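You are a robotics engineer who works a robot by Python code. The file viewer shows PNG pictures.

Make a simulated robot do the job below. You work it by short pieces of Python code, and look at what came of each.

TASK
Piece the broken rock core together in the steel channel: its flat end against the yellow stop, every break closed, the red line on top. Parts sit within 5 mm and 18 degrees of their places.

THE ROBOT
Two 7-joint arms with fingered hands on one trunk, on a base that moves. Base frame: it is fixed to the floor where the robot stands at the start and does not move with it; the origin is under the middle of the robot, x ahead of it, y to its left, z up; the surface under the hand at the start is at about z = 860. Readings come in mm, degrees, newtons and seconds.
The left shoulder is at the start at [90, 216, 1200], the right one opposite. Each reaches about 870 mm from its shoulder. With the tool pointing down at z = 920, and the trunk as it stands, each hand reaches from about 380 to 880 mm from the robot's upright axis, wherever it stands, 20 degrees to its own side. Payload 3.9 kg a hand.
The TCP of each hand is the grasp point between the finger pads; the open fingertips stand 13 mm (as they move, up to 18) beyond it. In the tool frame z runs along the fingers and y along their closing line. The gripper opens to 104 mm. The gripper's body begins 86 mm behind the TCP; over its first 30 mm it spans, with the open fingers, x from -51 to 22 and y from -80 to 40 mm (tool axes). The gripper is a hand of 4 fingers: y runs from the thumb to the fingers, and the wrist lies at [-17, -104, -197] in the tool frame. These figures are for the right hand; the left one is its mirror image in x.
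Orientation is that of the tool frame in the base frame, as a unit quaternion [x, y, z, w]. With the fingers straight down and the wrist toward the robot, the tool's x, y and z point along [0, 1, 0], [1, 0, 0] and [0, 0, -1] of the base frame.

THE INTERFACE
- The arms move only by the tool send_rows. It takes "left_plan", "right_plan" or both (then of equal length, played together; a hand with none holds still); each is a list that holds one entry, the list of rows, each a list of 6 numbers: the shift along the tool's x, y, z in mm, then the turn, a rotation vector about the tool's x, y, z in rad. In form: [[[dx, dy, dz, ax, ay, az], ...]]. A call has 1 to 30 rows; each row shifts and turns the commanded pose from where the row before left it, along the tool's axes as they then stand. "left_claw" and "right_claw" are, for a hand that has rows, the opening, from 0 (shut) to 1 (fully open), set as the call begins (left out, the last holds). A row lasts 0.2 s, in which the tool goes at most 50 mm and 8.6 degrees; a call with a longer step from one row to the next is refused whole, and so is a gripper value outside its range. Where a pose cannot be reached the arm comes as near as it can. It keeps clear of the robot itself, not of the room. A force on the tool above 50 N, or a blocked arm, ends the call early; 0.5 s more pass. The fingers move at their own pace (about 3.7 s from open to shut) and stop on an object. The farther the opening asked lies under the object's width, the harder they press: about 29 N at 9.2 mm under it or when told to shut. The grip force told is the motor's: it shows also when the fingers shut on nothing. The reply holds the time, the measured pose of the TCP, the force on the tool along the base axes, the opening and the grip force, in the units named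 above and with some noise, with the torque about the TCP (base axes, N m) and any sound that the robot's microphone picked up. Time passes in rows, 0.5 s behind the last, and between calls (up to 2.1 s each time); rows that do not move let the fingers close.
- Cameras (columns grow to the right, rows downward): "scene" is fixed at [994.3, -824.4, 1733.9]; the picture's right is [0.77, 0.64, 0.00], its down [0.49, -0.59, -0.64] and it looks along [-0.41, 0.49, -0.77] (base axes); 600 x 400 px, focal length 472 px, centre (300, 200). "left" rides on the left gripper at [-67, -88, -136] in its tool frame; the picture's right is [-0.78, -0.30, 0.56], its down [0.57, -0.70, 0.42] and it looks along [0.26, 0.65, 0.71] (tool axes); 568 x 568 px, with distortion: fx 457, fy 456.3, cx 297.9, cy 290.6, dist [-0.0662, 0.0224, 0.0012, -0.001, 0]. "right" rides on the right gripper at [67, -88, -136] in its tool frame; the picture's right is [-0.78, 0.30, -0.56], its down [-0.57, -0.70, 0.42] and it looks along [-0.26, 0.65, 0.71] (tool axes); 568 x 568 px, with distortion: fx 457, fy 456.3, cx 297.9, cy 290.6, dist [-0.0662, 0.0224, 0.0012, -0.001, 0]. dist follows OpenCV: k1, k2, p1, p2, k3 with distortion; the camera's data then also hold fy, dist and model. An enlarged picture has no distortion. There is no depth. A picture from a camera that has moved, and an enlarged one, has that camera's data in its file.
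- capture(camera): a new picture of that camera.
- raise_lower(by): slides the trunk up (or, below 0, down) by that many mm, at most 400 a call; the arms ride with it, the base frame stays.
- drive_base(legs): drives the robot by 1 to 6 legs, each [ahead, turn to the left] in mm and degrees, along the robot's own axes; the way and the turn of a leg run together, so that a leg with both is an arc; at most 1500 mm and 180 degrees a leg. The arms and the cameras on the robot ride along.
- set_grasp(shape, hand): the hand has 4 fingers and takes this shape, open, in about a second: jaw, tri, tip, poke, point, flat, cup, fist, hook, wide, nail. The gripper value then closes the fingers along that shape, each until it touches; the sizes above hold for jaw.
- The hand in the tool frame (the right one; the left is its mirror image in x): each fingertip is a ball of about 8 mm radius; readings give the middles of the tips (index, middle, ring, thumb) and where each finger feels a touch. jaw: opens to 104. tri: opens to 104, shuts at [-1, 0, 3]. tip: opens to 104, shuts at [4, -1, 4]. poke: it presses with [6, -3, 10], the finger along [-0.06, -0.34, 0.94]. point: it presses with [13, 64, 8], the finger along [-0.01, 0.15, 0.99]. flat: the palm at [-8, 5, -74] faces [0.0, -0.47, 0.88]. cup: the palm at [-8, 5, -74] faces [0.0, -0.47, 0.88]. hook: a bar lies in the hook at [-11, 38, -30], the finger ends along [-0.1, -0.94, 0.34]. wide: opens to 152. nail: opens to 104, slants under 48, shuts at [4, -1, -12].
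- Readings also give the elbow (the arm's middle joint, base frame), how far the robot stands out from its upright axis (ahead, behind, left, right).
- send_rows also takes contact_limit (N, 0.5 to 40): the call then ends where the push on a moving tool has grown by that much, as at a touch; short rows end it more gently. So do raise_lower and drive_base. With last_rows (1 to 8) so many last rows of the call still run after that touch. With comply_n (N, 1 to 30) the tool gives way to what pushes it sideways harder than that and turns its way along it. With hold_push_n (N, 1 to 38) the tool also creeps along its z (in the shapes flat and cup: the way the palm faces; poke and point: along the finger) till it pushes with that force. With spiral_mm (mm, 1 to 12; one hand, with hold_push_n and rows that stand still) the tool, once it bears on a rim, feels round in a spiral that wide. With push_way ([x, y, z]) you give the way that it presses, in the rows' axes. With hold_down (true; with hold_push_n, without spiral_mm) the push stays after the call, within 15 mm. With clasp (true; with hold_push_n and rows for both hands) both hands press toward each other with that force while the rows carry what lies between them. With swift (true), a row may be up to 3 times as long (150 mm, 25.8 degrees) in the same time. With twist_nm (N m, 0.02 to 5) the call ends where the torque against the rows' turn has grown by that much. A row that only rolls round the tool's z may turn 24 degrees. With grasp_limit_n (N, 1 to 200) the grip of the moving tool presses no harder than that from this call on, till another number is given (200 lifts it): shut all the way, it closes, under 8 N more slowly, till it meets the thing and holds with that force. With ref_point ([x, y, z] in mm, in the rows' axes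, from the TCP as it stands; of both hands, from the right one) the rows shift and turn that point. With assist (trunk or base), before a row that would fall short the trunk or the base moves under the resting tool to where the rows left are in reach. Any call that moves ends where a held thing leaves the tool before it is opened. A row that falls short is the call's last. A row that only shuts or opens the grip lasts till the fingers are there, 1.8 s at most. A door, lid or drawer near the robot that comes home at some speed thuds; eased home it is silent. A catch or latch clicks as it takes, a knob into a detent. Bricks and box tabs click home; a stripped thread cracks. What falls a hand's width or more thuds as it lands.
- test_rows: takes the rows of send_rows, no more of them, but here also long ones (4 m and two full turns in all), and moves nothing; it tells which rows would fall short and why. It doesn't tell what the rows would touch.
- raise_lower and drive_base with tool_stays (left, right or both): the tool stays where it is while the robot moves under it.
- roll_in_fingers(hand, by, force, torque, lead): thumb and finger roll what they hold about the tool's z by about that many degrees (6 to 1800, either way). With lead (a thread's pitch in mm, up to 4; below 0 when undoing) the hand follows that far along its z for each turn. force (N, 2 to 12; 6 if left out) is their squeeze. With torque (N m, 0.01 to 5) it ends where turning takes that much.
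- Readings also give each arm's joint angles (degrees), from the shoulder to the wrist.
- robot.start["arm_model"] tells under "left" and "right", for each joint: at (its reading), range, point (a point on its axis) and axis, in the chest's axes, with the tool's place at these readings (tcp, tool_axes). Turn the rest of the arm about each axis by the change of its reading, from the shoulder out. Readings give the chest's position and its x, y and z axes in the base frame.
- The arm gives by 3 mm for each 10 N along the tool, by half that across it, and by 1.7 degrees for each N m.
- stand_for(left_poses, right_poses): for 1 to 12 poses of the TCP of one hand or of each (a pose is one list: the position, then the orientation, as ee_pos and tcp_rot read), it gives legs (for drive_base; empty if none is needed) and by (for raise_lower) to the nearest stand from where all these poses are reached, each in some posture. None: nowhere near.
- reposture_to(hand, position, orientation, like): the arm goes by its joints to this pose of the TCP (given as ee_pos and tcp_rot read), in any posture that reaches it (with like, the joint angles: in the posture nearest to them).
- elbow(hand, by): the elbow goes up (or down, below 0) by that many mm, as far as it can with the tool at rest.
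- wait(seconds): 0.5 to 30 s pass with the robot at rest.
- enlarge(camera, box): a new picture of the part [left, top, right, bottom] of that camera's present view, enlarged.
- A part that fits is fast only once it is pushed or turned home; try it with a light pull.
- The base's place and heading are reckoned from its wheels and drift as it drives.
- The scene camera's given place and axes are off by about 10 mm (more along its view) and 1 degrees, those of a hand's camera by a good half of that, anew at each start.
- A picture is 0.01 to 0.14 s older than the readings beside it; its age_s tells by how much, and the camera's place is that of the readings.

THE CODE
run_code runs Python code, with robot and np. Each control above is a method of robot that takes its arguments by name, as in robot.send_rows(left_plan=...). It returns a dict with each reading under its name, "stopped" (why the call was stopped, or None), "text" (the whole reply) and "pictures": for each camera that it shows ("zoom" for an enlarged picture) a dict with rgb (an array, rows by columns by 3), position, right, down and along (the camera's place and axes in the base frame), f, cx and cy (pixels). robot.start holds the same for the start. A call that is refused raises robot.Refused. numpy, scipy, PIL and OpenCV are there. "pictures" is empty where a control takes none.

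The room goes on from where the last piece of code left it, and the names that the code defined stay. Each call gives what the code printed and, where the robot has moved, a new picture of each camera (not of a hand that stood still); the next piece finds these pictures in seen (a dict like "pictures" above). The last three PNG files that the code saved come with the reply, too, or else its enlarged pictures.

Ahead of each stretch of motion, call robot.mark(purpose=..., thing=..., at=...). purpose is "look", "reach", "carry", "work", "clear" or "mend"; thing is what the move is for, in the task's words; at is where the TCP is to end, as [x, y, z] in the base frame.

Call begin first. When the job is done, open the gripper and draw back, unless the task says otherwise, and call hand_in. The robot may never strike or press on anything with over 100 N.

Request:
begin()

```text
The code runs in /workdir/runs/start0.
t: 0.0
left_ee_pos: [604.6, 35.7, 1170.1]
left_tcp_rot: [0.707, 0.707, 0.0, 0.0]
left_contact_force: [-0.3, -0.2, -0.3]
left_torque: [0.02, 0.02, -0.01]
left_gripper_width: 103.8
left_grasp_force: 0.1
left_shape: jaw
left_fingertips: [[-11.1, 59.1, 2.8], [10.5, 59.5, 3.9], [34.6, 60.1, 0.2], [0.0, -59.7, 0.9]]
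left_joint angles: [98.7, 53.3, -65.3, 84.9, -103.9, 84.4, -126.9]
left_elbow: [334.9, 343.8, 1289.3]
right_ee_pos: [450.1, -406.1, 1177.5]
right_tcp_rot: [0.707, 0.707, 0.0, 0.0]
right_contact_force: [1.6, 0.1, 0.3]
right_torque: [-0.02, 0.0, 0.01]
right_gripper_width: 103.8
right_grasp_force: 0.0
right_shape: jaw
right_fingertips: [[12.3, 58.6, 3.5], [-11.7, 60.1, 4.0], [-35.2, 58.8, 0.1], [-0.6, -59.9, 1.3]]
right_joint angles: [19.7, 62.3, 30.3, 126.8, 70.9, -114.0, 26.0]
right_elbow: [166.2, -481.8, 1077.6]
trunk travel left (down, up): [-630.0, 310.0]
robot x, y, heading: [-0.9, -0.4, -0.1]
stands out: [682.0, 235.0, 413.0, 557.0]
chest position: [-0.2, 0.3, 1177.2]
chest axes: [[1.0, 0.0, -0.0002], [0.0, 1.0, 0.0001], [0.0002, -0.0001, 1.0]]
at 0 s; pictures: scene, right, left
```

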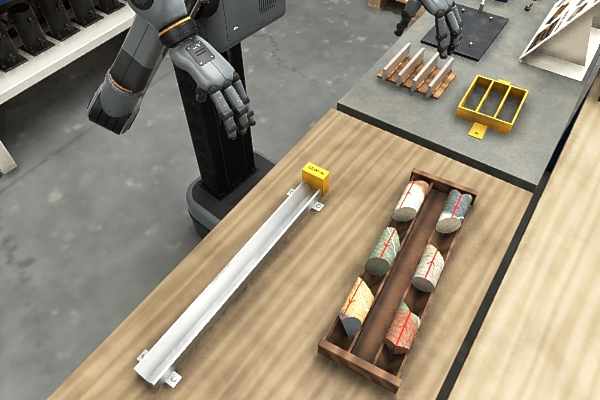

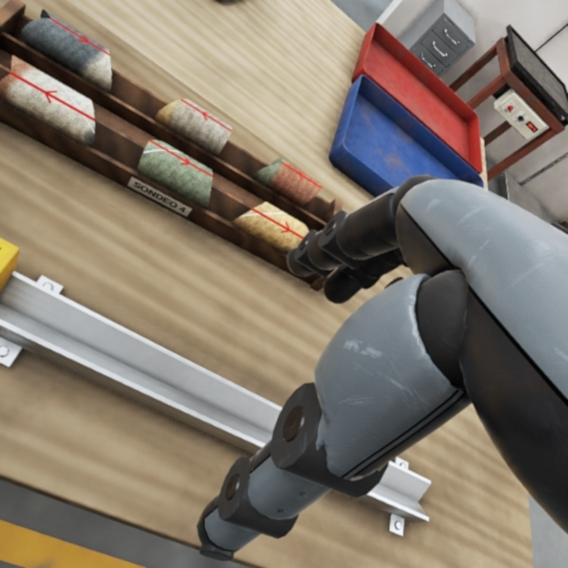

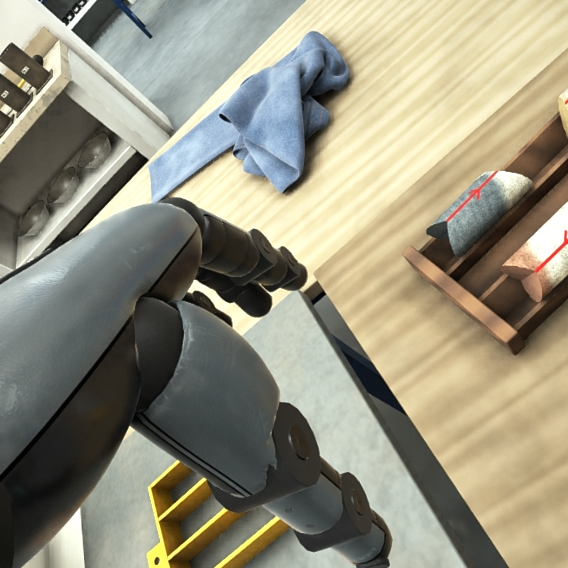

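```python
from PIL import Image
import cv2, pickle
S=robot.start
for k,v in S['pictures'].items():
    print(k,{kk:(vv if kk!='rgb' else vv.shape) for kk,vv in v.items()})
print([k for k in S.keys()])
Z={}
def zoom(cam,box,name):
    r=robot.enlarge(camera=cam,box=box)
    p=r['pictures']['zoom']; Z[name]=p
    Image.fromarray(p['rgb']).save(name+'.png')
    print(name,p['rgb'].shape,{kk:vv for kk,vv in p.items() if kk!='rgb'})
    return p
zoom('scene',[310,160,490,400],'s_tray')
zoom('scene',[380,170,480,250],'s_a')
zoom('scene',[120,150,340,400],'s_ch')
```

```text
scene {'position': array([ 994.3, -824.4, 1733.9]), 'right': array([0.7686, 0.6398, 0.    ]), 'down': array([ 0.4899, -0.5885, -0.6432]), 'along': array([-0.4115,  0.4943, -0.7657]), 'f': 471.8, 'cx': 300.0, 'cy': 200.0, 'age_s': 0.062, 'rgb': (400, 600, 3)}
right {'position': array([ 361.6, -340. , 1314.8]), 'right': array([ 0.2958, -0.7759,  0.5572]), 'down': array([-0.7011, -0.5725, -0.4251]), 'along': array([ 0.6488, -0.2649, -0.7133]), 'f': 457.0, 'cx': 297.9, 'cy': 290.6, 'fy': 456.3, 'dist': array([-0.0662,  0.0224,  0.0012, -0.001 ,  0.    ]), 'model': 'radial', 'age_s': 0.045, 'rgb': (568, 568, 3)}
left {'position': array([ 516.7,  -29.2, 1304.7]), 'right': array([-0.2986, -0.7759, -0.5557]), 'down': array([-0.7009,  0.5734, -0.424 ]), 'along': array([ 0.6477,  0.2629, -0.7151]), 'f': 457.0, 'cx': 297.9, 'cy': 290.6, 'fy': 456.3, 'dist': array([-0.0662,  0.0224,  0.0012, -0.001 ,  0.    ]), 'model': 'radial', 'age_s': 0.028, 'rgb': (568, 568, 3)}
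['stopped', 'text', 't', 'left_ee_pos', 'left_tcp_rot', 'left_contact_force', 'left_torque', 'left_gripper_width', 'left_grasp_force', 'left_shape', 'left_fingertips', 'left_joint angles', 'left_elbow', 'right_ee_pos', 'right_tcp_rot', 'right_contact_force', 'right_torque', 'right_gripper_width', 'right_grasp_force', 'right_shape', 'right_fingertips', 'right_joint angles', 'right_elbow', 'trunk travel left (down, up)', 'robot x, y, heading', 'stands out', 'chest position', 'chest axes', 'pictures', 'arm_model']
s_tray (400, 600, 3) {'position': array([ 994.3, -824.4, 1733.9]), 'right': array([0.7686, 0.6398, 0.    ]), 'down': array([ 0.4899, -0.5885, -0.6432]), 'along': array([-0.4115,  0.4943, -0.7657]), 'f': 786.4, 'cx': 133.3, 'cy': 66.7, 'age_s': 0.062}
s_a (400, 600, 3) {'position': array([ 994.3, -824.4, 1733.9]), 'right': array([0.7686, 0.6398, 0.    ]), 'down': array([ 0.4899, -0.5885, -0.6432]), 'along': array([-0.4115,  0.4943, -0.7657]), 'f': 2359.2, 'cx': -350.0, 'cy': 150.0, 'age_s': 0.062}
s_ch (400, 600, 3) {'position': array([ 994.3, -824.4, 1733.9]), 'right': array([0.7686, 0.6398, 0.    ]), 'down': array([ 0.4899, -0.5885, -0.6432]), 'along': array([-0.4115,  0.4943, -0.7657]), 'f': 754.9, 'cx': 412.0, 'cy': 80.0, 'age_s': 0.062}
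at 0 s; pictures: s_tray.png, s_a.png, s_ch.png
```

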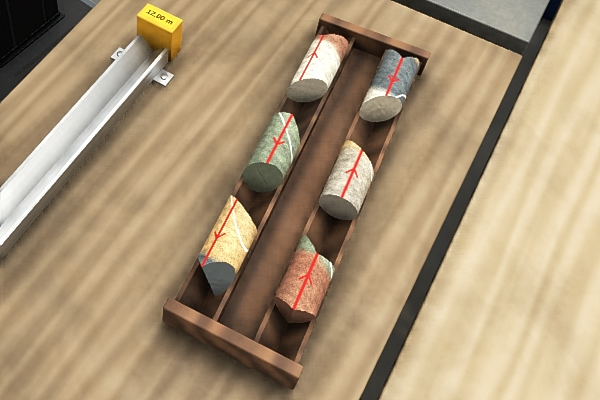

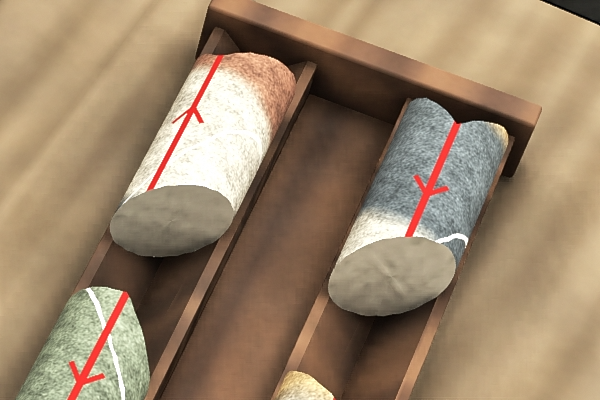

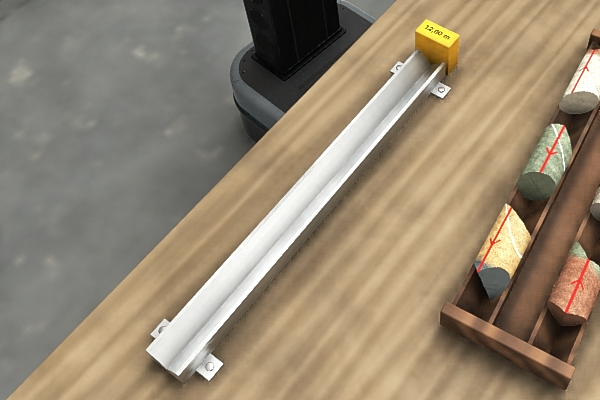

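```python
zoom('scene',[355,220,455,295],'s_b')
zoom('scene',[330,275,430,360],'s_c')
zoom('scene',[270,155,360,220],'s_stop')
```

```text
s_b (400, 600, 3) {'position': array([ 994.3, -824.4, 1733.9]), 'right': array([0.7686, 0.6398, 0.    ]), 'down': array([ 0.4899, -0.5885, -0.6432]), 'along': array([-0.4115,  0.4943, -0.7657]), 'f': 2516.4, 'cx': -260.0, 'cy': -106.7, 'age_s': 0.062}
s_c (400, 600, 3) {'position': array([ 994.3, -824.4, 1733.9]), 'right': array([0.7686, 0.6398, 0.    ]), 'down': array([ 0.4899, -0.5885, -0.6432]), 'along': array([-0.4115,  0.4943, -0.7657]), 'f': 2220.4, 'cx': -76.5, 'cy': -352.9, 'age_s': 0.062}
s_stop (400, 600, 3) {'position': array([ 994.3, -824.4, 1733.9]), 'right': array([0.7686, 0.6398, 0.    ]), 'down': array([ 0.4899, -0.5885, -0.6432]), 'along': array([-0.4115,  0.4943, -0.7657]), 'f': 2903.6, 'cx': 207.7, 'cy': 276.9, 'age_s': 0.062}
at 0 s; pictures: s_b.png, s_c.png, s_stop.png
```

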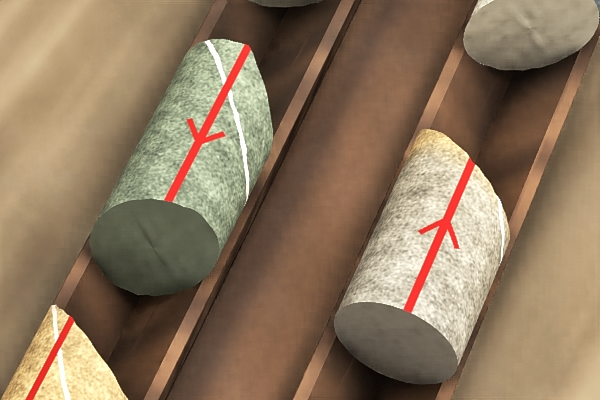

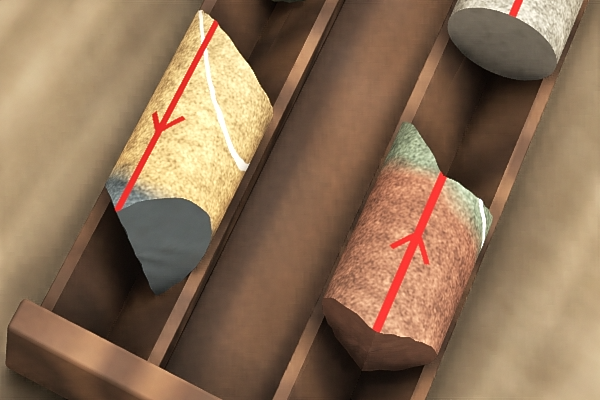

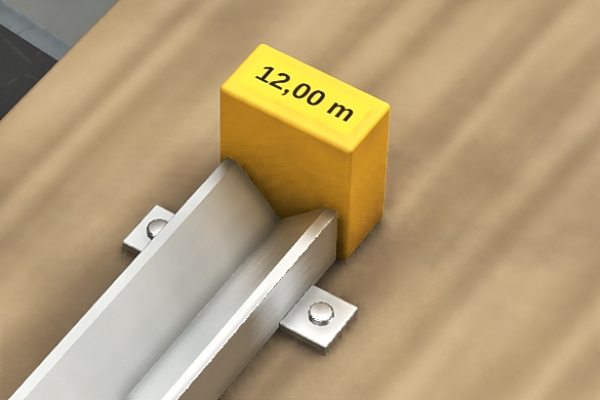

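```python
zoom('right',[0,5,140,145],'r_a')
zoom('right',[120,85,250,215],'r_b')
zoom('right',[220,140,340,260],'r_c')
```

```text
r_a (568, 568, 3) {'position': array([ 361.6, -340. , 1314.8]), 'right': array([ 0.2958, -0.7759,  0.5572]), 'down': array([-0.7011, -0.5725, -0.4251]), 'along': array([ 0.6488, -0.2649, -0.7133]), 'f': 1720.0, 'cx': 1168.9, 'cy': 1125.0, 'age_s': 0.045}
r_b (568, 568, 3) {'position': array([ 361.6, -340. , 1314.8]), 'right': array([ 0.2958, -0.7759,  0.5572]), 'down': array([-0.7011, -0.5725, -0.4251]), 'along': array([ 0.6488, -0.2649, -0.7133]), 'f': 1926.3, 'cx': 767.9, 'cy': 888.0, 'age_s': 0.045}
r_c (568, 568, 3) {'position': array([ 361.6, -340. , 1314.8]), 'right': array([ 0.2958, -0.7759,  0.5572]), 'down': array([-0.7011, -0.5725, -0.4251]), 'along': array([ 0.6488, -0.2649, -0.7133]), 'f': 2134.0, 'cx': 368.0, 'cy': 711.1, 'age_s': 0.045}
at 0 s; pictures: r_a.png, r_b.png, r_c.png
```

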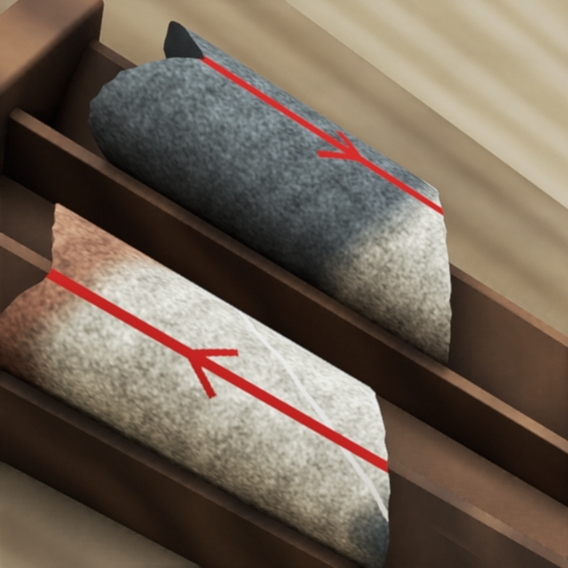

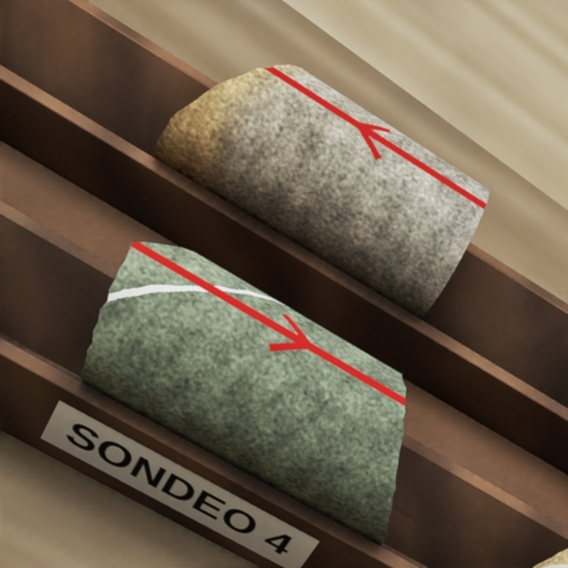

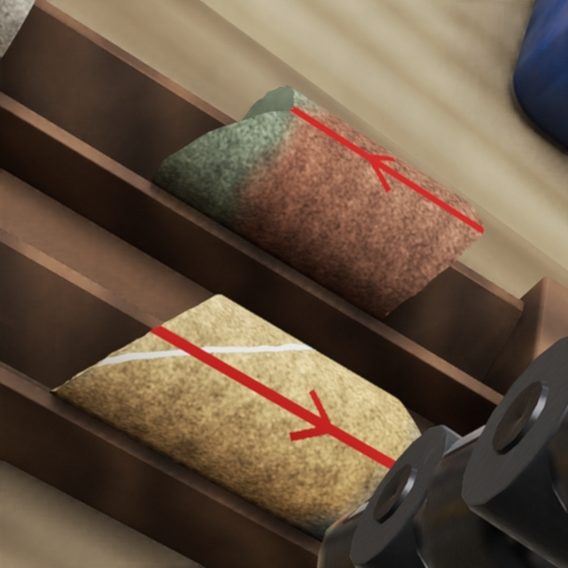

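```python
zoom('left',[408,150,568,310],'l_a')
zoom('right',[0,220,160,380],'r_stop')
zoom('right',[340,440,450,550],'r_end')
```

```text
l_a (568, 568, 3) {'position': array([ 516.7,  -29.2, 1304.7]), 'right': array([-0.2986, -0.7759, -0.5557]), 'down': array([-0.7009,  0.5734, -0.424 ]), 'along': array([ 0.6477,  0.2629, -0.7151]), 'f': 1549.6, 'cx': -375.2, 'cy': 496.7, 'age_s': 0.028}
r_stop (568, 568, 3) {'position': array([ 361.6, -340. , 1314.8]), 'right': array([ 0.2958, -0.7759,  0.5572]), 'down': array([-0.7011, -0.5725, -0.4251]), 'along': array([ 0.6488, -0.2649, -0.7133]), 'f': 1556.0, 'cx': 1039.8, 'cy': 251.9, 'age_s': 0.045}
r_end (568, 568, 3) {'position': array([ 361.6, -340. , 1314.8]), 'right': array([ 0.2958, -0.7759,  0.5572]), 'down': array([-0.7011, -0.5725, -0.4251]), 'along': array([ 0.6488, -0.2649, -0.7133]), 'f': 2245.3, 'cx': -204.0, 'cy': -739.9, 'age_s': 0.045}
at 0 s; pictures: l_a.png, r_stop.png, r_end.png
```

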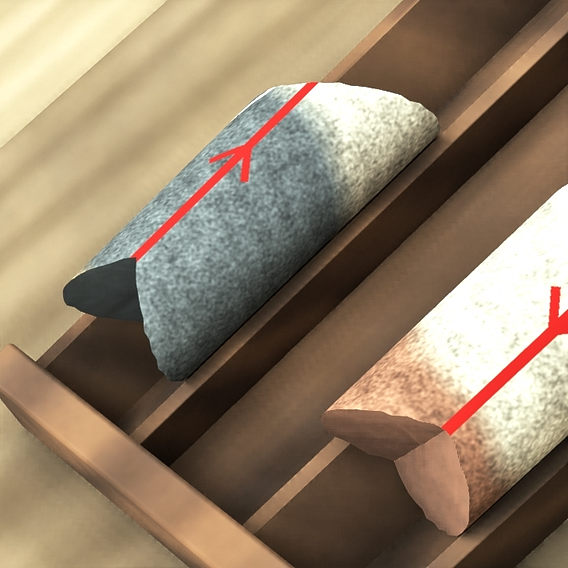

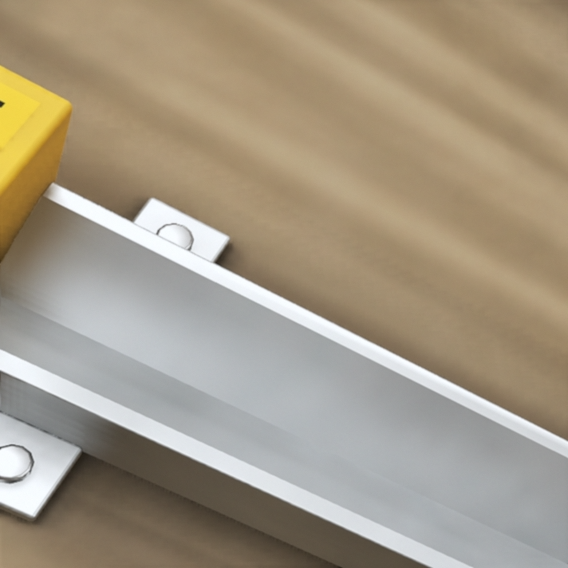

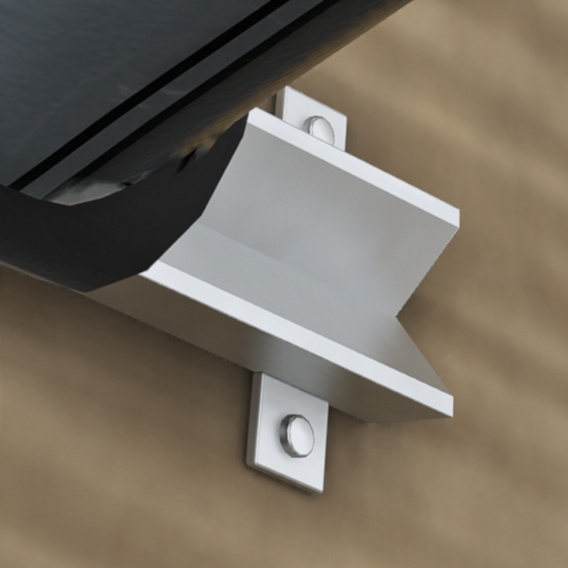

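```python
zoom('scene',[115,335,205,395],'s_end')
zoom('scene',[305,325,415,398],'s_trend')
zoom('left',[395,225,535,365],'l_tr')
```

```text
s_end (400, 600, 3) {'position': array([ 994.3, -824.4, 1733.9]), 'right': array([0.7686, 0.6398, 0.    ]), 'down': array([ 0.4899, -0.5885, -0.6432]), 'along': array([-0.4115,  0.4943, -0.7657]), 'f': 3145.6, 'cx': 1233.3, 'cy': -900.0, 'age_s': 0.062}
s_trend (400, 600, 3) {'position': array([ 994.3, -824.4, 1733.9]), 'right': array([0.7686, 0.6398, 0.    ]), 'down': array([ 0.4899, -0.5885, -0.6432]), 'along': array([-0.4115,  0.4943, -0.7657]), 'f': 2573.6, 'cx': -27.3, 'cy': -680.9, 'age_s': 0.062}
l_tr (568, 568, 3) {'position': array([ 516.7,  -29.2, 1304.7]), 'right': array([-0.2986, -0.7759, -0.5557]), 'down': array([-0.7009,  0.5734, -0.424 ]), 'along': array([ 0.6477,  0.2629, -0.7151]), 'f': 1795.9, 'cx': -383.0, 'cy': 267.1, 'age_s': 0.028}
at 0 s; pictures: s_end.png, s_trend.png, l_tr.png
```

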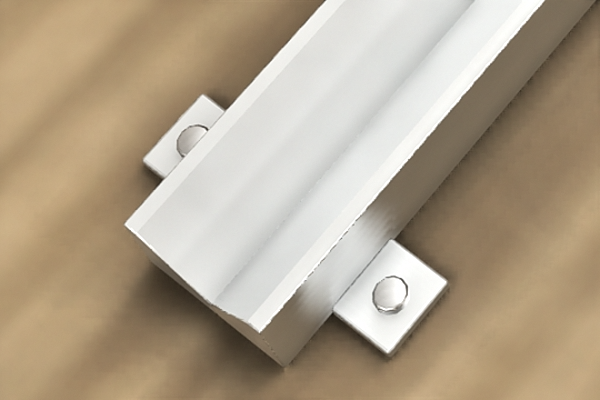

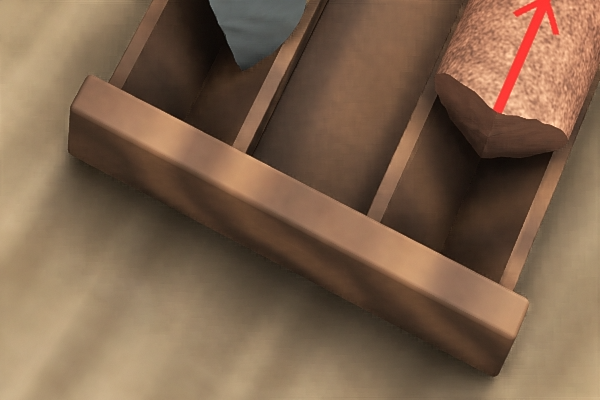

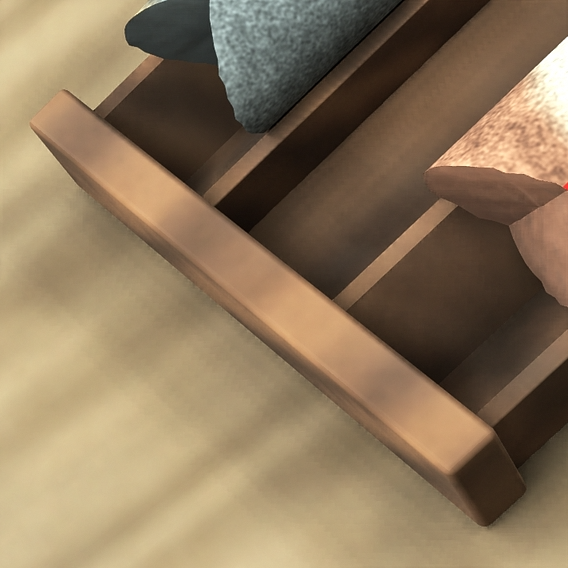

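```python
from scipy.spatial.transform import Rotation as Rot
from scipy.optimize import least_squares
np.set_printoptions(precision=2,suppress=True,linewidth=160)
def camR(p):
    M=np.array([p['right'],p['down'],p['along']]).T
    u,s,vt=np.linalg.svd(M); return u@vt
CAL={'s':np.zeros(6),'r':np.zeros(6),'l':np.zeros(6)}
def pose(name,cal=None):
    cal=cal or CAL
    p=Z[name]; c=cal[name[0]]
    R=camR(p); return np.array(p['position'])+R@c[:3], R@Rot.from_rotvec(c[3:]).as_matrix()
def proj(name,X,cal=None):
    p=Z[name]; o,R=pose(name,cal)
    q=(np.atleast_2d(X)-o)@R
    x=q[:,0]/q[:,2]; y=q[:,1]/q[:,2]
    if 'dist' in p:
        k1,k2,p1,p2,k3=p['dist']; r2=x*x+y*y; d=1+k1*r2+k2*r2*r2+k3*r2**3
        x,y=x*d+2*p1*x*y+p2*(r2+2*x*x), y*d+p1*(r2+2*y*y)+2*p2*x*y
    return np.stack([x*p['f']+p['cx'],y*p.get('fy',p['f'])+p['cy']],1).squeeze()
def ray(name,uv,cal=None):
    p=Z[name]; o,R=pose(name,cal)
    if 'dist' in p:
        K=np.array([[p['f'],0,p['cx']],[0,p['fy'],p['cy']],[0,0,1]])
        x,y=cv2.undistortPoints(np.array([[uv]],float),K,np.array(p['dist'])).ravel()
    else: x,y=(uv[0]-p['cx'])/p['f'],(uv[1]-p['cy'])/p['f']
    d=R@np.array([x,y,1]); return o,d/np.linalg.norm(d)
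def onz(name,uv,z):
    o,d=ray(name,uv); return o+d*(z-o[2])/d[2]
def tri(obs,cal=None):
    A=np.zeros((3,3));b=np.zeros(3)
    for n,uv in obs:
        o,d=ray(n,uv,cal);M=np.eye(3)-np.outer(d,d);A+=M;b+=M@o
    X=np.linalg.solve(A,b)
    return X,[np.linalg.norm(np.cross(X-ray(n,uv,cal)[0],ray(n,uv,cal)[1])) for n,uv in obs]
OB={
'stop_ft':[('s_stop',(350,152)),('r_stop',(71,105))],
'rim_far_stop':[('s_stop',(337,211)),('r_stop',(53,183))],
'tabF1a':[('s_stop',(357,307)),('r_stop',(153,198))],
'tabF1b':[('s_stop',(326,348)),('r_stop',(230,237))],
'tabN1b':[('s_stop',(122,241)),('r_stop',(34,517))],
'rim_far_end':[('s_end',(260,333)),('r_end',(459,210))],
'rim_near_end':[('s_end',(124,224)),('r_end',(453,416))],
'v_end':[('s_end',(213,305)),('r_end',(396,317))],
'tabN2a':[('s_end',(203,94)),('r_end',(248,463))],
'tabN2b':[('s_end',(142,160)),('r_end',(322,490))],
'tabF2a':[('s_end',(448,281)),('r_end',(286,86))],
'tabF2b':[('s_end',(388,354)),('r_end',(347,117))],
'blue_t':[('s_a',(457,124)),('r_a',(203,58)),('l_a',(135,258))],
'blue_h':[('s_a',(409,236)),('r_a',(442,212)),('l_a',(313,83))],
'white_h':[('s_a',(220,56)),('r_a',(50,273)),('l_a',(446,431))],
'white_t':[('s_a',(151,189)),('r_a',(388,467))],
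'green_t':[('s_b',(248,45)),('r_b',(133,243))],
'green_h':[('s_b',(168,201)),('r_b',(406,402))],
'grey_h':[('s_b',(472,160)),('r_b',(269,67))],
'grey_t':[('s_b',(408,311)),('r_b',(486,206))],
'yel_t':[('s_c',(216,21)),('r_c',(154,328))],
'red_h':[('s_c',(443,174)),('r_c',(292,108))],
'red_t':[('s_c',(377,331)),('r_c',(483,230))],
}
for k,o in OB.items():
    X,e=tri(o);print(k,X,np.array(e))
def BA(OB,ties=[],verbose=True):
    keys=list(OB); X0=np.array([tri(OB[k])[0] for k in keys])
    def unpack(v): return {'s':v[0:6],'r':v[6:12],'l':v[12:18]},v[18:].reshape(-1,3)
    def res(v):
        cal,X=unpack(v); r=[]
        for k,x in zip(keys,X):
            for n,uv in OB[k]:
                r+=list((proj(n,x,cal)-uv)/(1.3 if 'dist' not in Z[n] else 0.8))
        r+=list(cal['s']/np.array([7,7,12,.012,.012,.012]))
        for c in 'rl': r+=list(cal[c]/np.array([4,4,6,.007,.007,.007]))
        P=dict(zip(keys,X))
        for t in ties: r+=list(np.atleast_1d(t(P)))
        return np.array(r)
    s=least_squares(res,np.r_[CAL['s'],CAL['r'],CAL['l'],X0.ravel()],x_scale='jac')
    cal,X=unpack(s.x); cov=np.linalg.inv(s.jac.T@s.jac); sd=np.sqrt(np.diag(cov))
    for c in cal: CAL[c]=cal[c].copy()
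    if verbose:
        print('cost',s.cost)
        for i,c in enumerate('srl'): print(c,cal[c][:3],np.degrees(cal[c][3:]),'sd',sd[6*i:6*i+3],np.degrees(sd[6*i+3:6*i+6]))
        for i,(k,x) in enumerate(zip(keys,X)): print(k,x,'sd',sd[18+3*i:21+3*i],[round(float(np.linalg.norm(proj(n,x)-uv)),1) for n,uv in OB[k]])
    return dict(zip(keys,X))
tabs=['tabF1a','tabF1b','tabN1b','tabN2a','tabN2b','tabF2a','tabF2b']
ties=[lambda P:(np.array([P[k][2] for k in tabs])-np.mean([P[k][2] for k in tabs]))/0.3,
      lambda P:(np.mean([P[k][2] for k in tabs])-863)/5,
      lambda P:np.array([P['rim_far_stop'][2]-P['rim_far_end'][2],P['rim_near_end'][2]-P['rim_far_end'][2]])/0.3,
      lambda P:np.array([P[c+'_t'][2]-P[c+'_h'][2] for c in ['blue','white','green','grey','red']])/0.4]
P=BA(OB,ties)
```

```text
stop_ft [ 564.3  -232.34  931.94] [5.84 5.84]
rim_far_stop [ 560.85 -234.12  897.9 ] [5.85 5.85]
tabF1a [ 584.11 -249.44  873.1 ] [5.38 5.38]
tabF1b [ 586.86 -271.61  872.03] [4.98 4.98]
tabN1b [ 493.96 -282.48  875.61] [4.87 4.87]
rim_far_end [ 616.59 -769.24  891.09] [1.17 1.17]
rim_near_end [ 566.54 -773.99  892.03] [1.62 1.62]
v_end [ 591.88 -771.4   871.17] [1.06 1.06]
tabN2a [ 540.6  -734.97  866.65] [1.6 1.6]
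tabN2b [ 543.62 -758.06  868.03] [1.73 1.73]
tabF2a [ 633.8  -726.24  867.26] [0.54 0.54]
tabF2b [ 636.34 -749.34  866.8 ] [0.85 0.85]
blue_t [827.61 -66.09 924.24] [7.81 5.94 8.32]
blue_h [ 841.95 -136.36  923.68] [7.23 6.52 7.71]
white_h [723.85 -96.54 922.81] [7.29 6.44 6.39]
white_t [ 744.08 -186.35  926.75] [5.7 5.7]
green_t [ 766.8  -242.32  929.67] [4.86 4.86]
green_h [ 782.76 -322.77  929.28] [4.15 4.15]
grey_h [ 862.3  -233.25  929.22] [4.38 4.38]
grey_t [ 876.91 -305.94  928.66] [3.86 3.86]
yel_t [ 782.59 -384.61  925.81] [3.44 3.44]
red_h [ 892.02 -385.17  928.17] [3.11 3.11]
red_t [ 906.62 -455.42  927.23] [2.42 2.42]
cost 12.458970852228665
s [-0.28  0.35  9.5 ] [-0.64 -0.42 -0.35] sd [4.64 3.94 8.08] [0.14 0.23 0.25]
r [-0.83 -1.21 -1.82] [-0.56 -0.13 -0.4 ] sd [3.13 3.02 3.75] [0.22 0.2  0.19]
l [-0.38 -2.74 -5.76] [ 0.27  0.02 -0.03] sd [3.42 3.23 3.8 ] [0.32 0.34 0.31]
stop_ft [ 561.92 -235.21  919.01] sd [3.55 3.05 3.59] [0.2, 0.1]
rim_far_stop [ 558.26 -237.    883.79] sd [3.59 3.08 3.73] [0.7, 0.4]
tabF1a [ 581.8  -252.47  858.49] sd [3.65 3.09 3.86] [0.9, 0.5]
tabF1b [ 584.63 -275.05  858.31] sd [3.65 3.07 3.86] [0.7, 0.4]
tabN1b [ 490.71 -285.44  858.38] sd [3.58 3.07 3.87] [0.2, 0.1]
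rim_far_end [ 617.4  -777.5   883.78] sd [4.21 5.21 3.73] [0.4, 0.6]
rim_near_end [ 567.04 -783.02  883.89] sd [4.18 5.22 3.73] [0.5, 0.5]
v_end [ 592.34 -780.23  862.98] sd [4.22 5.22 3.85] [1.3, 1.2]
tabN2a [ 540.63 -744.12  858.  ] sd [4.12 4.95 3.86] [1.7, 2.1]
tabN2b [ 543.67 -767.6   858.59] sd [4.17 5.12 3.86] [1.0, 0.9]
tabF2a [ 634.4  -734.4   858.52] sd [4.18 4.93 3.86] [0.5, 0.8]
tabF2b [ 637.   -757.57  858.46] sd [4.23 5.09 3.86] [0.2, 0.4]
blue_t [825.73 -71.53 919.61] sd [4.52 3.64 3.62] [0.7, 0.8, 0.5]
blue_h [ 840.44 -142.12  919.56] sd [4.54 3.47 3.62] [0.5, 0.7, 0.3]
white_h [ 722.72 -101.99  916.69] sd [4.   3.42 3.56] [1.1, 0.4, 0.1]
white_t [ 740.98 -189.84  916.72] sd [4.04 3.21 3.57] [1.1, 0.6]
green_t [ 764.25 -245.71  920.05] sd [4.09 3.17 3.56] [0.0, 0.0]
green_h [ 781.01 -326.39  920.04] sd [4.15 3.22 3.56] [0.0, 0.0]
grey_h [ 859.11 -236.39  920.01] sd [4.55 3.33 3.63] [0.3, 0.2]
grey_t [ 874.35 -309.14  919.94] sd [4.61 3.37 3.63] [0.3, 0.3]
yel_t [ 781.51 -388.5   916.82] sd [4.17 3.34 3.59] [0.6, 0.4]
red_h [ 890.28 -388.41  919.6 ] sd [4.7  3.54 3.65] [0.3, 0.4]
red_t [ 905.29 -458.83  919.48] sd [4.8  3.79 3.66] [0.6, 0.5]
at 0 s; pictures: none, as the robot has not moved
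```

```python
import pprint
pprint.pprint(S['arm_model'],width=200)
Z['s0']=S['pictures']['scene'];Z['r0']=S['pictures']['right'];Z['l0']=S['pictures']['left']
for uv in [(331,109),(200,243),(50,398),(533,193),(440,398)]: print('table',onz('s0',uv,856))
for uv in [(0,472),(250,556)]: print('table r',onz('r0',uv,856))
for uv in [(337,103),(420,20)]: print('table2',onz('s0',uv,856))
print('tray rims')
for uv in [(109,81),(121,87),(233,146),(246,153),(367,216),(380,223),(501,284),(513,291)]: print(onz('s_trend',uv,884))
for uv in [(93,110),(104,118),(202,196),(214,205),(333,300),(345,310),(478,413),(492,425)]: print(onz('l_tr',uv,884))
print(tri([('s_a',(541,107)),('l_tr',(30,124))]),tri([('s_a',(531,134)),('l_tr',(65,90))]))
zoom('scene',[70,0,310,250],'s_rob')
```

```text
{'left': {'at': [98.72, 53.34, -65.26, 84.87, -103.89, 84.37, -126.88],
          'axis': [[0.0001, -0.9554, -0.2954],
                   [-0.1518, -0.292, 0.9443],
                   [-0.7981, -0.5274, -0.2914],
                   [0.382, -0.0688, -0.9216],
                   [-0.5356, 0.7962, -0.2814],
                   [0.6394, 0.6, 0.4808],
                   [-0.6015, 0.0009, 0.7989]],
          'point': [[69.8, 153.7, 0.1], [90.1, 216.2, 22.7], [159.3, 261.9, 47.9], [334.7, 343.5, 114.6], [415.6, 274.5, 153.2], [500.4, 53.1, 188.8], [533.4, 53.0, 144.9]],
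          'range': [[-66.0, 170.0], [-23.0, 147.0], [-147.0, 147.0], [2.0, 144.0], [-164.0, 164.0], [-115.0, 115.0], [-172.0, 172.0]],
          'slides': [False, False, False, False, False, False, False],
          'tcp': [604.7, 36.1, -7.7],
          'tool_axes': [[0.0007, 1.0, -0.0006], [1.0, -0.0007, -0.0004], [-0.0004, -0.0006, -1.0]]},
 'right': {'at': [19.72, 62.33, 30.29, 126.84, 70.95, -113.99, 25.98],
           'axis': [[-0.0001, -0.9553, 0.2956],
                    [-0.9413, -0.0998, -0.3225],
                    [0.2381, -0.8735, -0.4247],
                    [-0.6814, -0.4618, 0.5678],
                    [0.4112, 0.4003, 0.819],
                    [0.3498, -0.8989, 0.2637],
                    [0.6019, 0.0, -0.7986]],
           'point': [[69.8, -153.4, 0.1], [76.7, -222.6, 1.3], [97.4, -298.3, -35.6], [166.2, -479.8, -100.5], [229.1, -459.7, -8.7], [345.9, -422.2, 197.3], [379.0, -422.2, 153.4]],
           'range': [[-66.0, 170.0], [-23.0, 147.0], [-147.0, 147.0], [2.0, 144.0], [-164.0, 164.0], [-115.0, 115.0], [-172.0, 172.0]],
           'slides': [False, False, False, False, False, False, False],
           'tcp': [450.3, -405.5, 0.8],
           'tool_axes': [[0.0, 1.0, 0.0], [1.0, 0.0, 0.0001], [0.0001, 0.0, -1.0]]}}
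table [377.94  35.2  856.  ]
table [ 437.18 -513.91  856.  ]
table [ 482.19 -910.18  856.  ]
table [942.05 103.73 856.  ]
table [1010.58 -462.34  856.  ]
table r [ 415.62 -332.9   856.  ]
table r [ 446.87 -575.31  856.  ]
table2 [374.81  67.22 856.  ]
table2 [321.73 609.72 856.  ]
tray rims
[ 794.46 -519.74  884.  ]
[ 798.9  -518.77  884.  ]
[ 840.25 -510.67  884.  ]
[ 845.   -509.79  884.  ]
[ 888.01 -501.13  884.  ]
[ 892.59 -500.28  884.  ]
[ 933.78 -491.37  884.  ]
[ 937.96 -490.76  884.  ]
[842.71 -30.01 884.  ]
[838.07 -31.16 884.  ]
[797.43 -39.67 884.  ]
[792.91 -40.73 884.  ]
[749.75 -49.71 884.  ]
[745.6  -50.49 884.  ]
[704.56 -59.61 884.  ]
[700.31 -60.34 884.  ]
(array([845.05, -13.39, 893.16]), [np.float64(0.3687894542568567), np.float64(0.3687894542569505)]) (array([849.12, -27.43, 890.23]), [np.float64(0.6095173156900322), np.float64(0.6095173156899667)])
s_rob (400, 600, 3) {'position': array([ 994.3, -824.4, 1733.9]), 'right': array([0.77, 0.64, 0.  ]), 'down': array([ 0.49, -0.59, -0.64]), 'along': array([-0.41,  0.49, -0.77]), 'f': 754.9, 'cx': 476.0, 'cy': 320.0, 'age_s': 0.062}
at 0 s; pictures: s_rob.png
```

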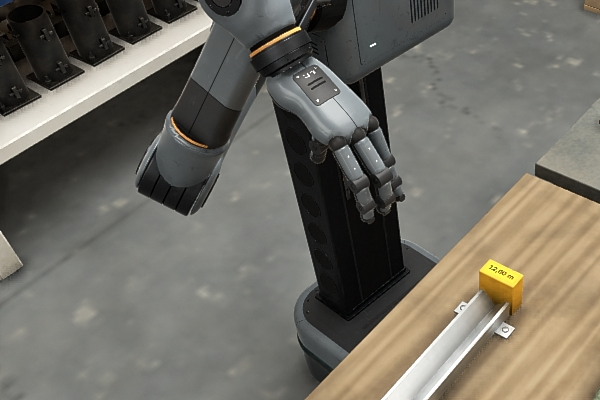

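```python
SIL={'near':[('s_b',(112,190)),('s_b',(180,62)),('s_b',(222,252)),('s_b',(264,161)),('s_c',(112,173)),('s_c',(192,21)),('s_c',(215,234)),('s_c',(266,131)),('s_a',(118,200)),('s_a',(180,67)),('s_a',(238,205)),('s_a',(290,92)),('r_a',(70,211)),('r_a',(350,376)),('r_b',(200,256)),('r_b',(385,364)),('r_c',(235,303)),('r_c',(385,389))],
'far':[('s_b',(342,303)),('s_b',(410,147)),('s_b',(460,353)),('s_b',(505,248)),('s_c',(330,285)),('s_c',(396,135)),('s_c',(442,338)),('s_c',(488,232)),('s_a',(336,262)),('s_a',(404,112)),('s_a',(460,258)),('s_a',(504,152)),('r_a',(200,35)),('r_a',(410,171)),('r_b',(320,76)),('r_b',(475,179)),('r_c',(320,101)),('r_c',(455,194))]}
def ax(v,g):
    x0=v[0] if g=='near' else v[1]
    return np.array([x0,-250,v[3]]),np.array([np.sin(v[2]),-np.cos(v[2]),0])
RED={'near':['white_h','white_t','green_t','green_h','yel_t'],'far':['blue_t','blue_h','grey_h','grey_t','red_h','red_t']}
def res(v):
    r=[]
    for g in SIL:
        a,u=ax(v,g)
        for n,uv in SIL[g]:
            o,d=ray(n,uv);c=np.cross(u,d);c/=np.linalg.norm(c)
            r.append(abs((o-a)@c)-v[4])
        for k in RED[g]: r.append(np.linalg.norm(np.cross(P[k]-a,u))-v[4])
    return np.array(r)
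s=least_squares(res,[765,862,0.2,896,24]);V=s.x;print(V,np.degrees(V[2]),res(V))
for g in RED:
    a,u=ax(V,g); w=np.cross([0,0,1],u)
    for k in RED[g]:
        d=P[k]-a; print(k,'s',round(d@u,1),'roll(+x side)',round(np.degrees(np.arctan2(d@w,d[2])),1))
```

```text
[764.44 862.08   0.21 896.42  23.61] 11.799997849562649 [-0.38 -0.43  0.73 -0.11 -0.46 -0.25  0.12  0.35  0.28  3.75  0.24 -1.08  0.73  0.59  0.17  0.31 -0.05  0.44 -0.75 -0.68  0.03  0.02 -0.13 -0.41  0.17 -1.08
 -0.32  0.01  0.39 -1.32 -0.33 -0.43 -0.83  0.28  0.67  0.67  0.42  0.92  0.05  0.62 -0.99 -0.4  -0.45 -0.02 -0.08 -0.42 -0.54]
white_h s -153.4 roll(+x side) -27.5
white_t s -63.7 roll(+x side) -27.7
green_t s -4.2 roll(+x side) 1.7
green_h s 78.2 roll(+x side) 1.5
yel_t s 139.1 roll(+x side) -29.6
blue_t s -182.1 roll(+x side) 2.3
blue_h s -110.0 roll(+x side) 2.2
grey_h s -13.9 roll(+x side) -0.3
grey_t s 60.4 roll(+x side) -0.2
red_h s 141.3 roll(+x side) -1.7
red_t s 213.3 roll(+x side) -1.0
at 0 s; pictures: none, as the robot has not moved
```

```python
SIL['near'].pop(9)
s=least_squares(res,V);V=s.x;print(V,np.degrees(V[2]))
RC=23.7
PC={'grey':dict(g='far',st=60.4,sh=-13.9,roll=0,im=['s_b','r_b']),
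'yellow':dict(g='near',st=139.1,sh=229,roll=-29.5,im=['s_c','r_c']),
'blue':dict(g='far',st=-182.1,sh=-110,roll=2,im=['s_a','r_a','l_a']),
'white':dict(g='near',st=-63.7,sh=-153.4,roll=-27.6,im=['s_a','r_a','l_a']),
'red':dict(g='far',st=213.3,sh=141.3,roll=-1.3,im=['s_c','r_c']),
'green':dict(g='near',st=-4.2,sh=78.2,roll=1.6,im=['s_b','r_b'])}
def unwrap(k,sc=2.5):
    c=PC[k];a,u=ax(V,c['g']);w=np.cross([0,0,1],u);sg=np.sign(c['sh']-c['st'])
    ss=np.arange(-35,125,1/sc);th=np.radians(np.arange(-130,130,1.0))
    SS,TH=np.meshgrid(ss,th); T=np.radians(c['roll'])+sg*TH
    N=np.sin(T)[...,None]*w+np.cos(T)[...,None]*np.array([0,0,1.])
    X=a+(c['st']+sg*SS)[...,None]*u+RC*N
    best=np.zeros(SS.shape)+0.05;out=np.zeros(SS.shape+(3,),np.uint8)
    for n in c['im']:
        o,_=pose(n);d=o-X;d/=np.linalg.norm(d,axis=2,keepdims=True);cs=(d*N).sum(2)
        uv=proj(n,X.reshape(-1,3)).reshape(SS.shape+(2,)).astype(np.float32)
        im=cv2.remap(Z[n]['rgb'],uv[...,0],uv[...,1],cv2.INTER_LINEAR)
        H,W=Z[n]['rgb'].shape[:2]
        m=(cs>best)&(uv[...,0]>0)&(uv[...,0]<W-1)&(uv[...,1]>0)&(uv[...,1]<H-1);out[m]=im[m];best[m]=cs[m]
    for t in range(-30,125,10):
        x=int((t+35)*sc);cv2.line(out,(x,0),(x,8),(0,255,255),1);out[::6,x]=(0,255,255)
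        if t%20==0: cv2.putText(out,str(t),(x-8,20),0,0.35,(0,255,255))
    cv2.putText(out,k,(5,250),0,0.5,(255,255,255))
    return out
U=[unwrap(k) for k in PC]
Image.fromarray(np.vstack([np.hstack(U[:3]),np.hstack(U[3:])])).save('unw.png')
```

```text
[764.82 862.12   0.2  896.6   23.41] 11.709253069134272
at 0 s; pictures: unw.png
```

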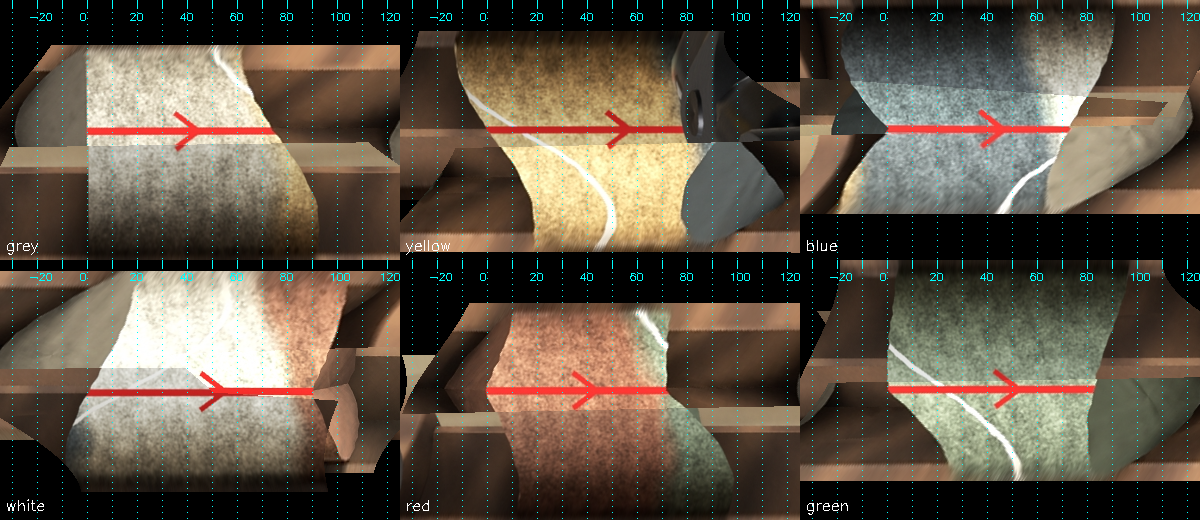

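```python
AM=S['arm_model']['right']
def fk(q,AM=AM,full=False):
    R=np.eye(3);t=np.zeros(3);pts=[]
    for i in range(7):
        a=np.array(AM['axis'][i]);a=a/np.linalg.norm(a);p=np.array(AM['point'][i])
        pts.append(R@p+t)
        Ri=Rot.from_rotvec(a*np.radians(q[i]-AM['at'][i])).as_matrix()
        t=t+R@(p-Ri@p);R=R@Ri
    out=(R@np.array(AM['tcp'])+t,R@np.array(AM['tool_axes']).T)
    return out+(np.array(pts),) if full else out
RNG=np.array(AM['range'])
def Rz(d): return Rot.from_euler('z',d,degrees=True).as_matrix()
R0=np.array([[0,1,0],[1,0,0],[0,0,-1.]]).T
def ori(yaw,tilt=0):
    # tilt>0: thumb side lower (hand leans to the thumb side)
    return Rz(yaw)@R0@Rot.from_euler('x',-tilt,degrees=True).as_matrix()
print(ori(0,15))
def ik(p,R,stand,q0):
    x,y,h,cz=stand;Rb=Rz(h);pc=Rb.T@(np.array(p)-[x,y,cz]);Rc=Rb.T@R
    def r(q):
        pp,RR=fk(q);return np.r_[pp-pc,300*Rot.from_matrix(RR@Rc.T).as_rotvec(),0.01*(q-q0)]
    s=least_squares(r,np.clip(q0,RNG[:,0]+2.1,RNG[:,1]-2.1),bounds=(RNG[:,0]+2,RNG[:,1]-2),max_nfev=60)
    return s.x,np.linalg.norm(s.fun[:6])
# yellow head
a,u=ax(V,'near');o,d=ray('s_c',(118,210));X=onz('s_c',(118,210),P['yel_t'][2]);print('yel head',(X-a)@u);PC['yellow']['sh']=float((X-a)@u)
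CH_U=P['rim_far_end']-P['rim_far_stop'];CH_U[2]=0;CH_U/=np.linalg.norm(CH_U);CH_W=np.cross([0,0,1],CH_U)
CH0=P['rim_far_stop']-25.3*CH_W;CH0[2]=896.5;CHYAW=np.degrees(np.arctan2(CH_W[1],CH_W[0]));print(CH0,CH_U,CHYAW)
s0=0;poses=[]
for k,c in PC.items():
    a,u=ax(V,c['g']);L=abs(c['sh']-c['st']);sg=np.sign(c['sh']-c['st']);c['L']=L;c['s0']=s0
    pk=a+u*(c['st']+sg*L/2);pl=CH0+CH_U*(s0+L/2);s0+=L
    c['pk']=pk;c['pl']=pl;c['flip']=sg<0
    print(k,round(L,1),pk,pl,sg<0)
    poses.append(list(pk)+list(Rot.from_matrix(ori(11.7)).as_quat()))
    poses.append(list(pl)+list(Rot.from_matrix(ori(CHYAW+(180 if sg<0 else 0))).as_quat()))
r=robot.stand_for(right_poses=[[float(x) for x in p] for p in poses]);print(r['text'] if isinstance(r,dict) else r)
for uv,z in [((296,313),300),((330,347),300),((438,258),300),((405,240),300),((355,318),300),((408,272),300),((319,293),300),((317,380),30),((297,355),30)]: print(uv,onz('s_rob',uv,z))
```

```text
[[ 0.    0.97  0.26]
 [ 1.    0.    0.  ]
 [ 0.    0.26 -0.97]]
yel head 234.48881743005677
[ 533.11 -239.75  896.5 ] [ 0.11 -0.99  0.  ] 6.244074548499824
grey 74.3 [ 866.83 -272.77  896.6 ] [ 537.15 -276.68  896.5 ] True
yellow 95.4 [ 802.73 -432.91  896.6 ] [ 546.38 -361.02  896.5 ] False
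blue 72.1 [ 832.48 -106.99  896.6 ] [ 555.49 -444.27  896.5 ] False
white 89.7 [ 742.79 -143.71  896.6 ] [ 564.29 -524.69  896.5 ] True
red 72.0 [ 898.1  -423.61  896.6 ] [ 573.08 -605.06  896.5 ] True
green 82.4 [ 772.33 -286.23  896.6 ] [ 581.48 -681.8   896.5 ] False
legs: [[0.0, -26.6], [167.7, 0.0], [0.0, 41.6]]
by: 0.0
(296, 313) [-122.43 -198.24  300.  ]
(330, 347) [  19.6  -216.05  300.  ]
(438, 258) [ 18.6  167.33 300.  ]
(405, 240) [-93.81 159.88 300.  ]
(355, 318) [   0.22 -115.41  300.  ]
(408, 272) [ -6.86  80.17 300.  ]
(319, 293) [-128.27 -117.11  300.  ]
(317, 380) [-107.37 -202.04   30.  ]
(297, 355) [-213.91 -180.73   30.  ]
at 0 s; pictures: scene
```

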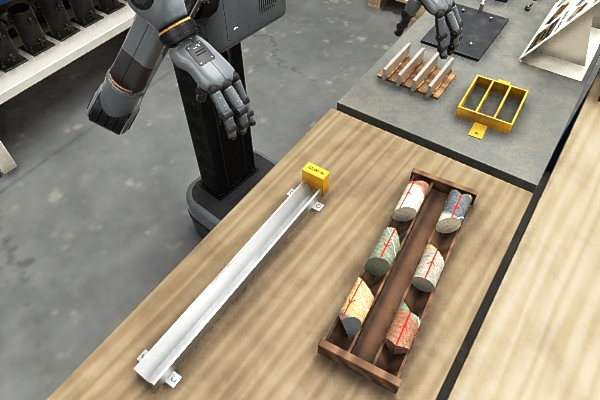

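```python
def rows_of(p0,Rr0,seq):
    rows=[];p=np.array(p0,float);R=Rr0
    for q,Q in seq:
        rows.append([float(x) for x in np.r_[R.T@(q-p),Rot.from_matrix(R.T@Q).as_rotvec()]]);p=np.array(q,float);R=Q
    return rows
cur_p=np.array(S['right_ee_pos'],float);cur_R=Rot.from_quat(S['right_tcp_rot']).as_matrix()
up=np.array([0,0,1.])
def virt(seq,stand):
    x,y,h,dz=stand;Rb=Rz(h)
    return [(Rb.T@(p-[x,y,dz]),Rb.T@R) for p,R in seq]
def jobseq(k,dirn):
    c=PC[k];y1=CHYAW+(180*dirn if c['flip'] else 0)
    seq=[(c['pk']+80*up,ori(11.7)),(c['pk'],ori(11.7)),(c['pk']+80*up,ori(11.7))]
    for f in (0.25,0.5,0.75,1): seq.append((c['pk']*(1-f)+c['pl']*f+80*up,ori(11.7*(1-f)+y1*f)))
    seq.append((c['pl'],ori(y1)))
    return seq
st=(120,-60,6,0)
for k in ['grey','white','red']:
    for dirn in (1,-1):
        r=robot.test_rows(right_plan=[rows_of(cur_p,cur_R,virt(jobseq(k,dirn),st))]);print(k,dirn,r['text'])
print(r.keys())
```

```text
grey 1 every row is in reach
right fingertips at the last pose, as now bent (base frame): [[334.0, -271.0, 894.0], [333.0, -248.0, 893.0], [333.0, -224.0, 897.0], [453.0, -258.0, 896.0]]
grey -1 right hand would fall short: row 6, 7, 8 (row 6: joint 6, 7 at its end (1 is at the shoulder); short by 39.0 mm and 21.0 degrees; another posture of the arm reaches the last pose; with assist the robot looks for a place from which the rows are in reach)
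right fingertips at the last pose, as now bent (base frame): [[334.0, -271.0, 894.0], [333.0, -248.0, 893.0], [333.0, -224.0, 897.0], [453.0, -258.0, 896.0]]
white 1 every row is in reach
right fingertips at the last pose, as now bent (base frame): [[335.0, -520.0, 894.0], [334.0, -497.0, 893.0], [335.0, -473.0, 897.0], [454.0, -508.0, 896.0]]
white -1 right hand would fall short: row 6, 7, 8 (row 6: joint 6, 7 at its end (1 is at the shoulder); short by 6.0 mm and 3.0 degrees; another posture of the arm reaches the last pose; with assist the robot looks for a place from which the rows are in reach)
right fingertips at the last pose, as now bent (base frame): [[335.0, -520.0, 894.0], [334.0, -497.0, 893.0], [335.0, -473.0, 897.0], [454.0, -508.0, 896.0]]
red 1 right hand would fall short: row 7, 8 (row 7: joint 6, 7 at its end (1 is at the shoulder); short by 12.0 mm and 6.0 degrees; another posture of the arm reaches the last pose; with assist the robot looks for a place from which the rows are in reach)
right fingertips at the last pose, as now bent (base frame): [[335.0, -601.0, 894.0], [334.0, -578.0, 893.0], [335.0, -554.0, 897.0], [454.0, -589.0, 896.0]]
red -1 right hand would fall short: row 7, 8 (row 7: joint 6, 7 at its end (1 is at the shoulder); short by 30.0 mm and 15.0 degrees; another posture of the arm reaches the last pose; with assist the robot looks for a place from which the rows are in reach)
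right fingertips at the last pose, as now bent (base frame): [[335.0, -601.0, 894.0], [334.0, -578.0, 893.0], [335.0, -554.0, 897.0], [454.0, -589.0, 896.0]]
dict_keys(['stopped', 'text', 'right hand would fall short', 'right fingertips at the last pose, as now bent (base frame)', 'pictures'])
at 0 s; pictures: scene
```

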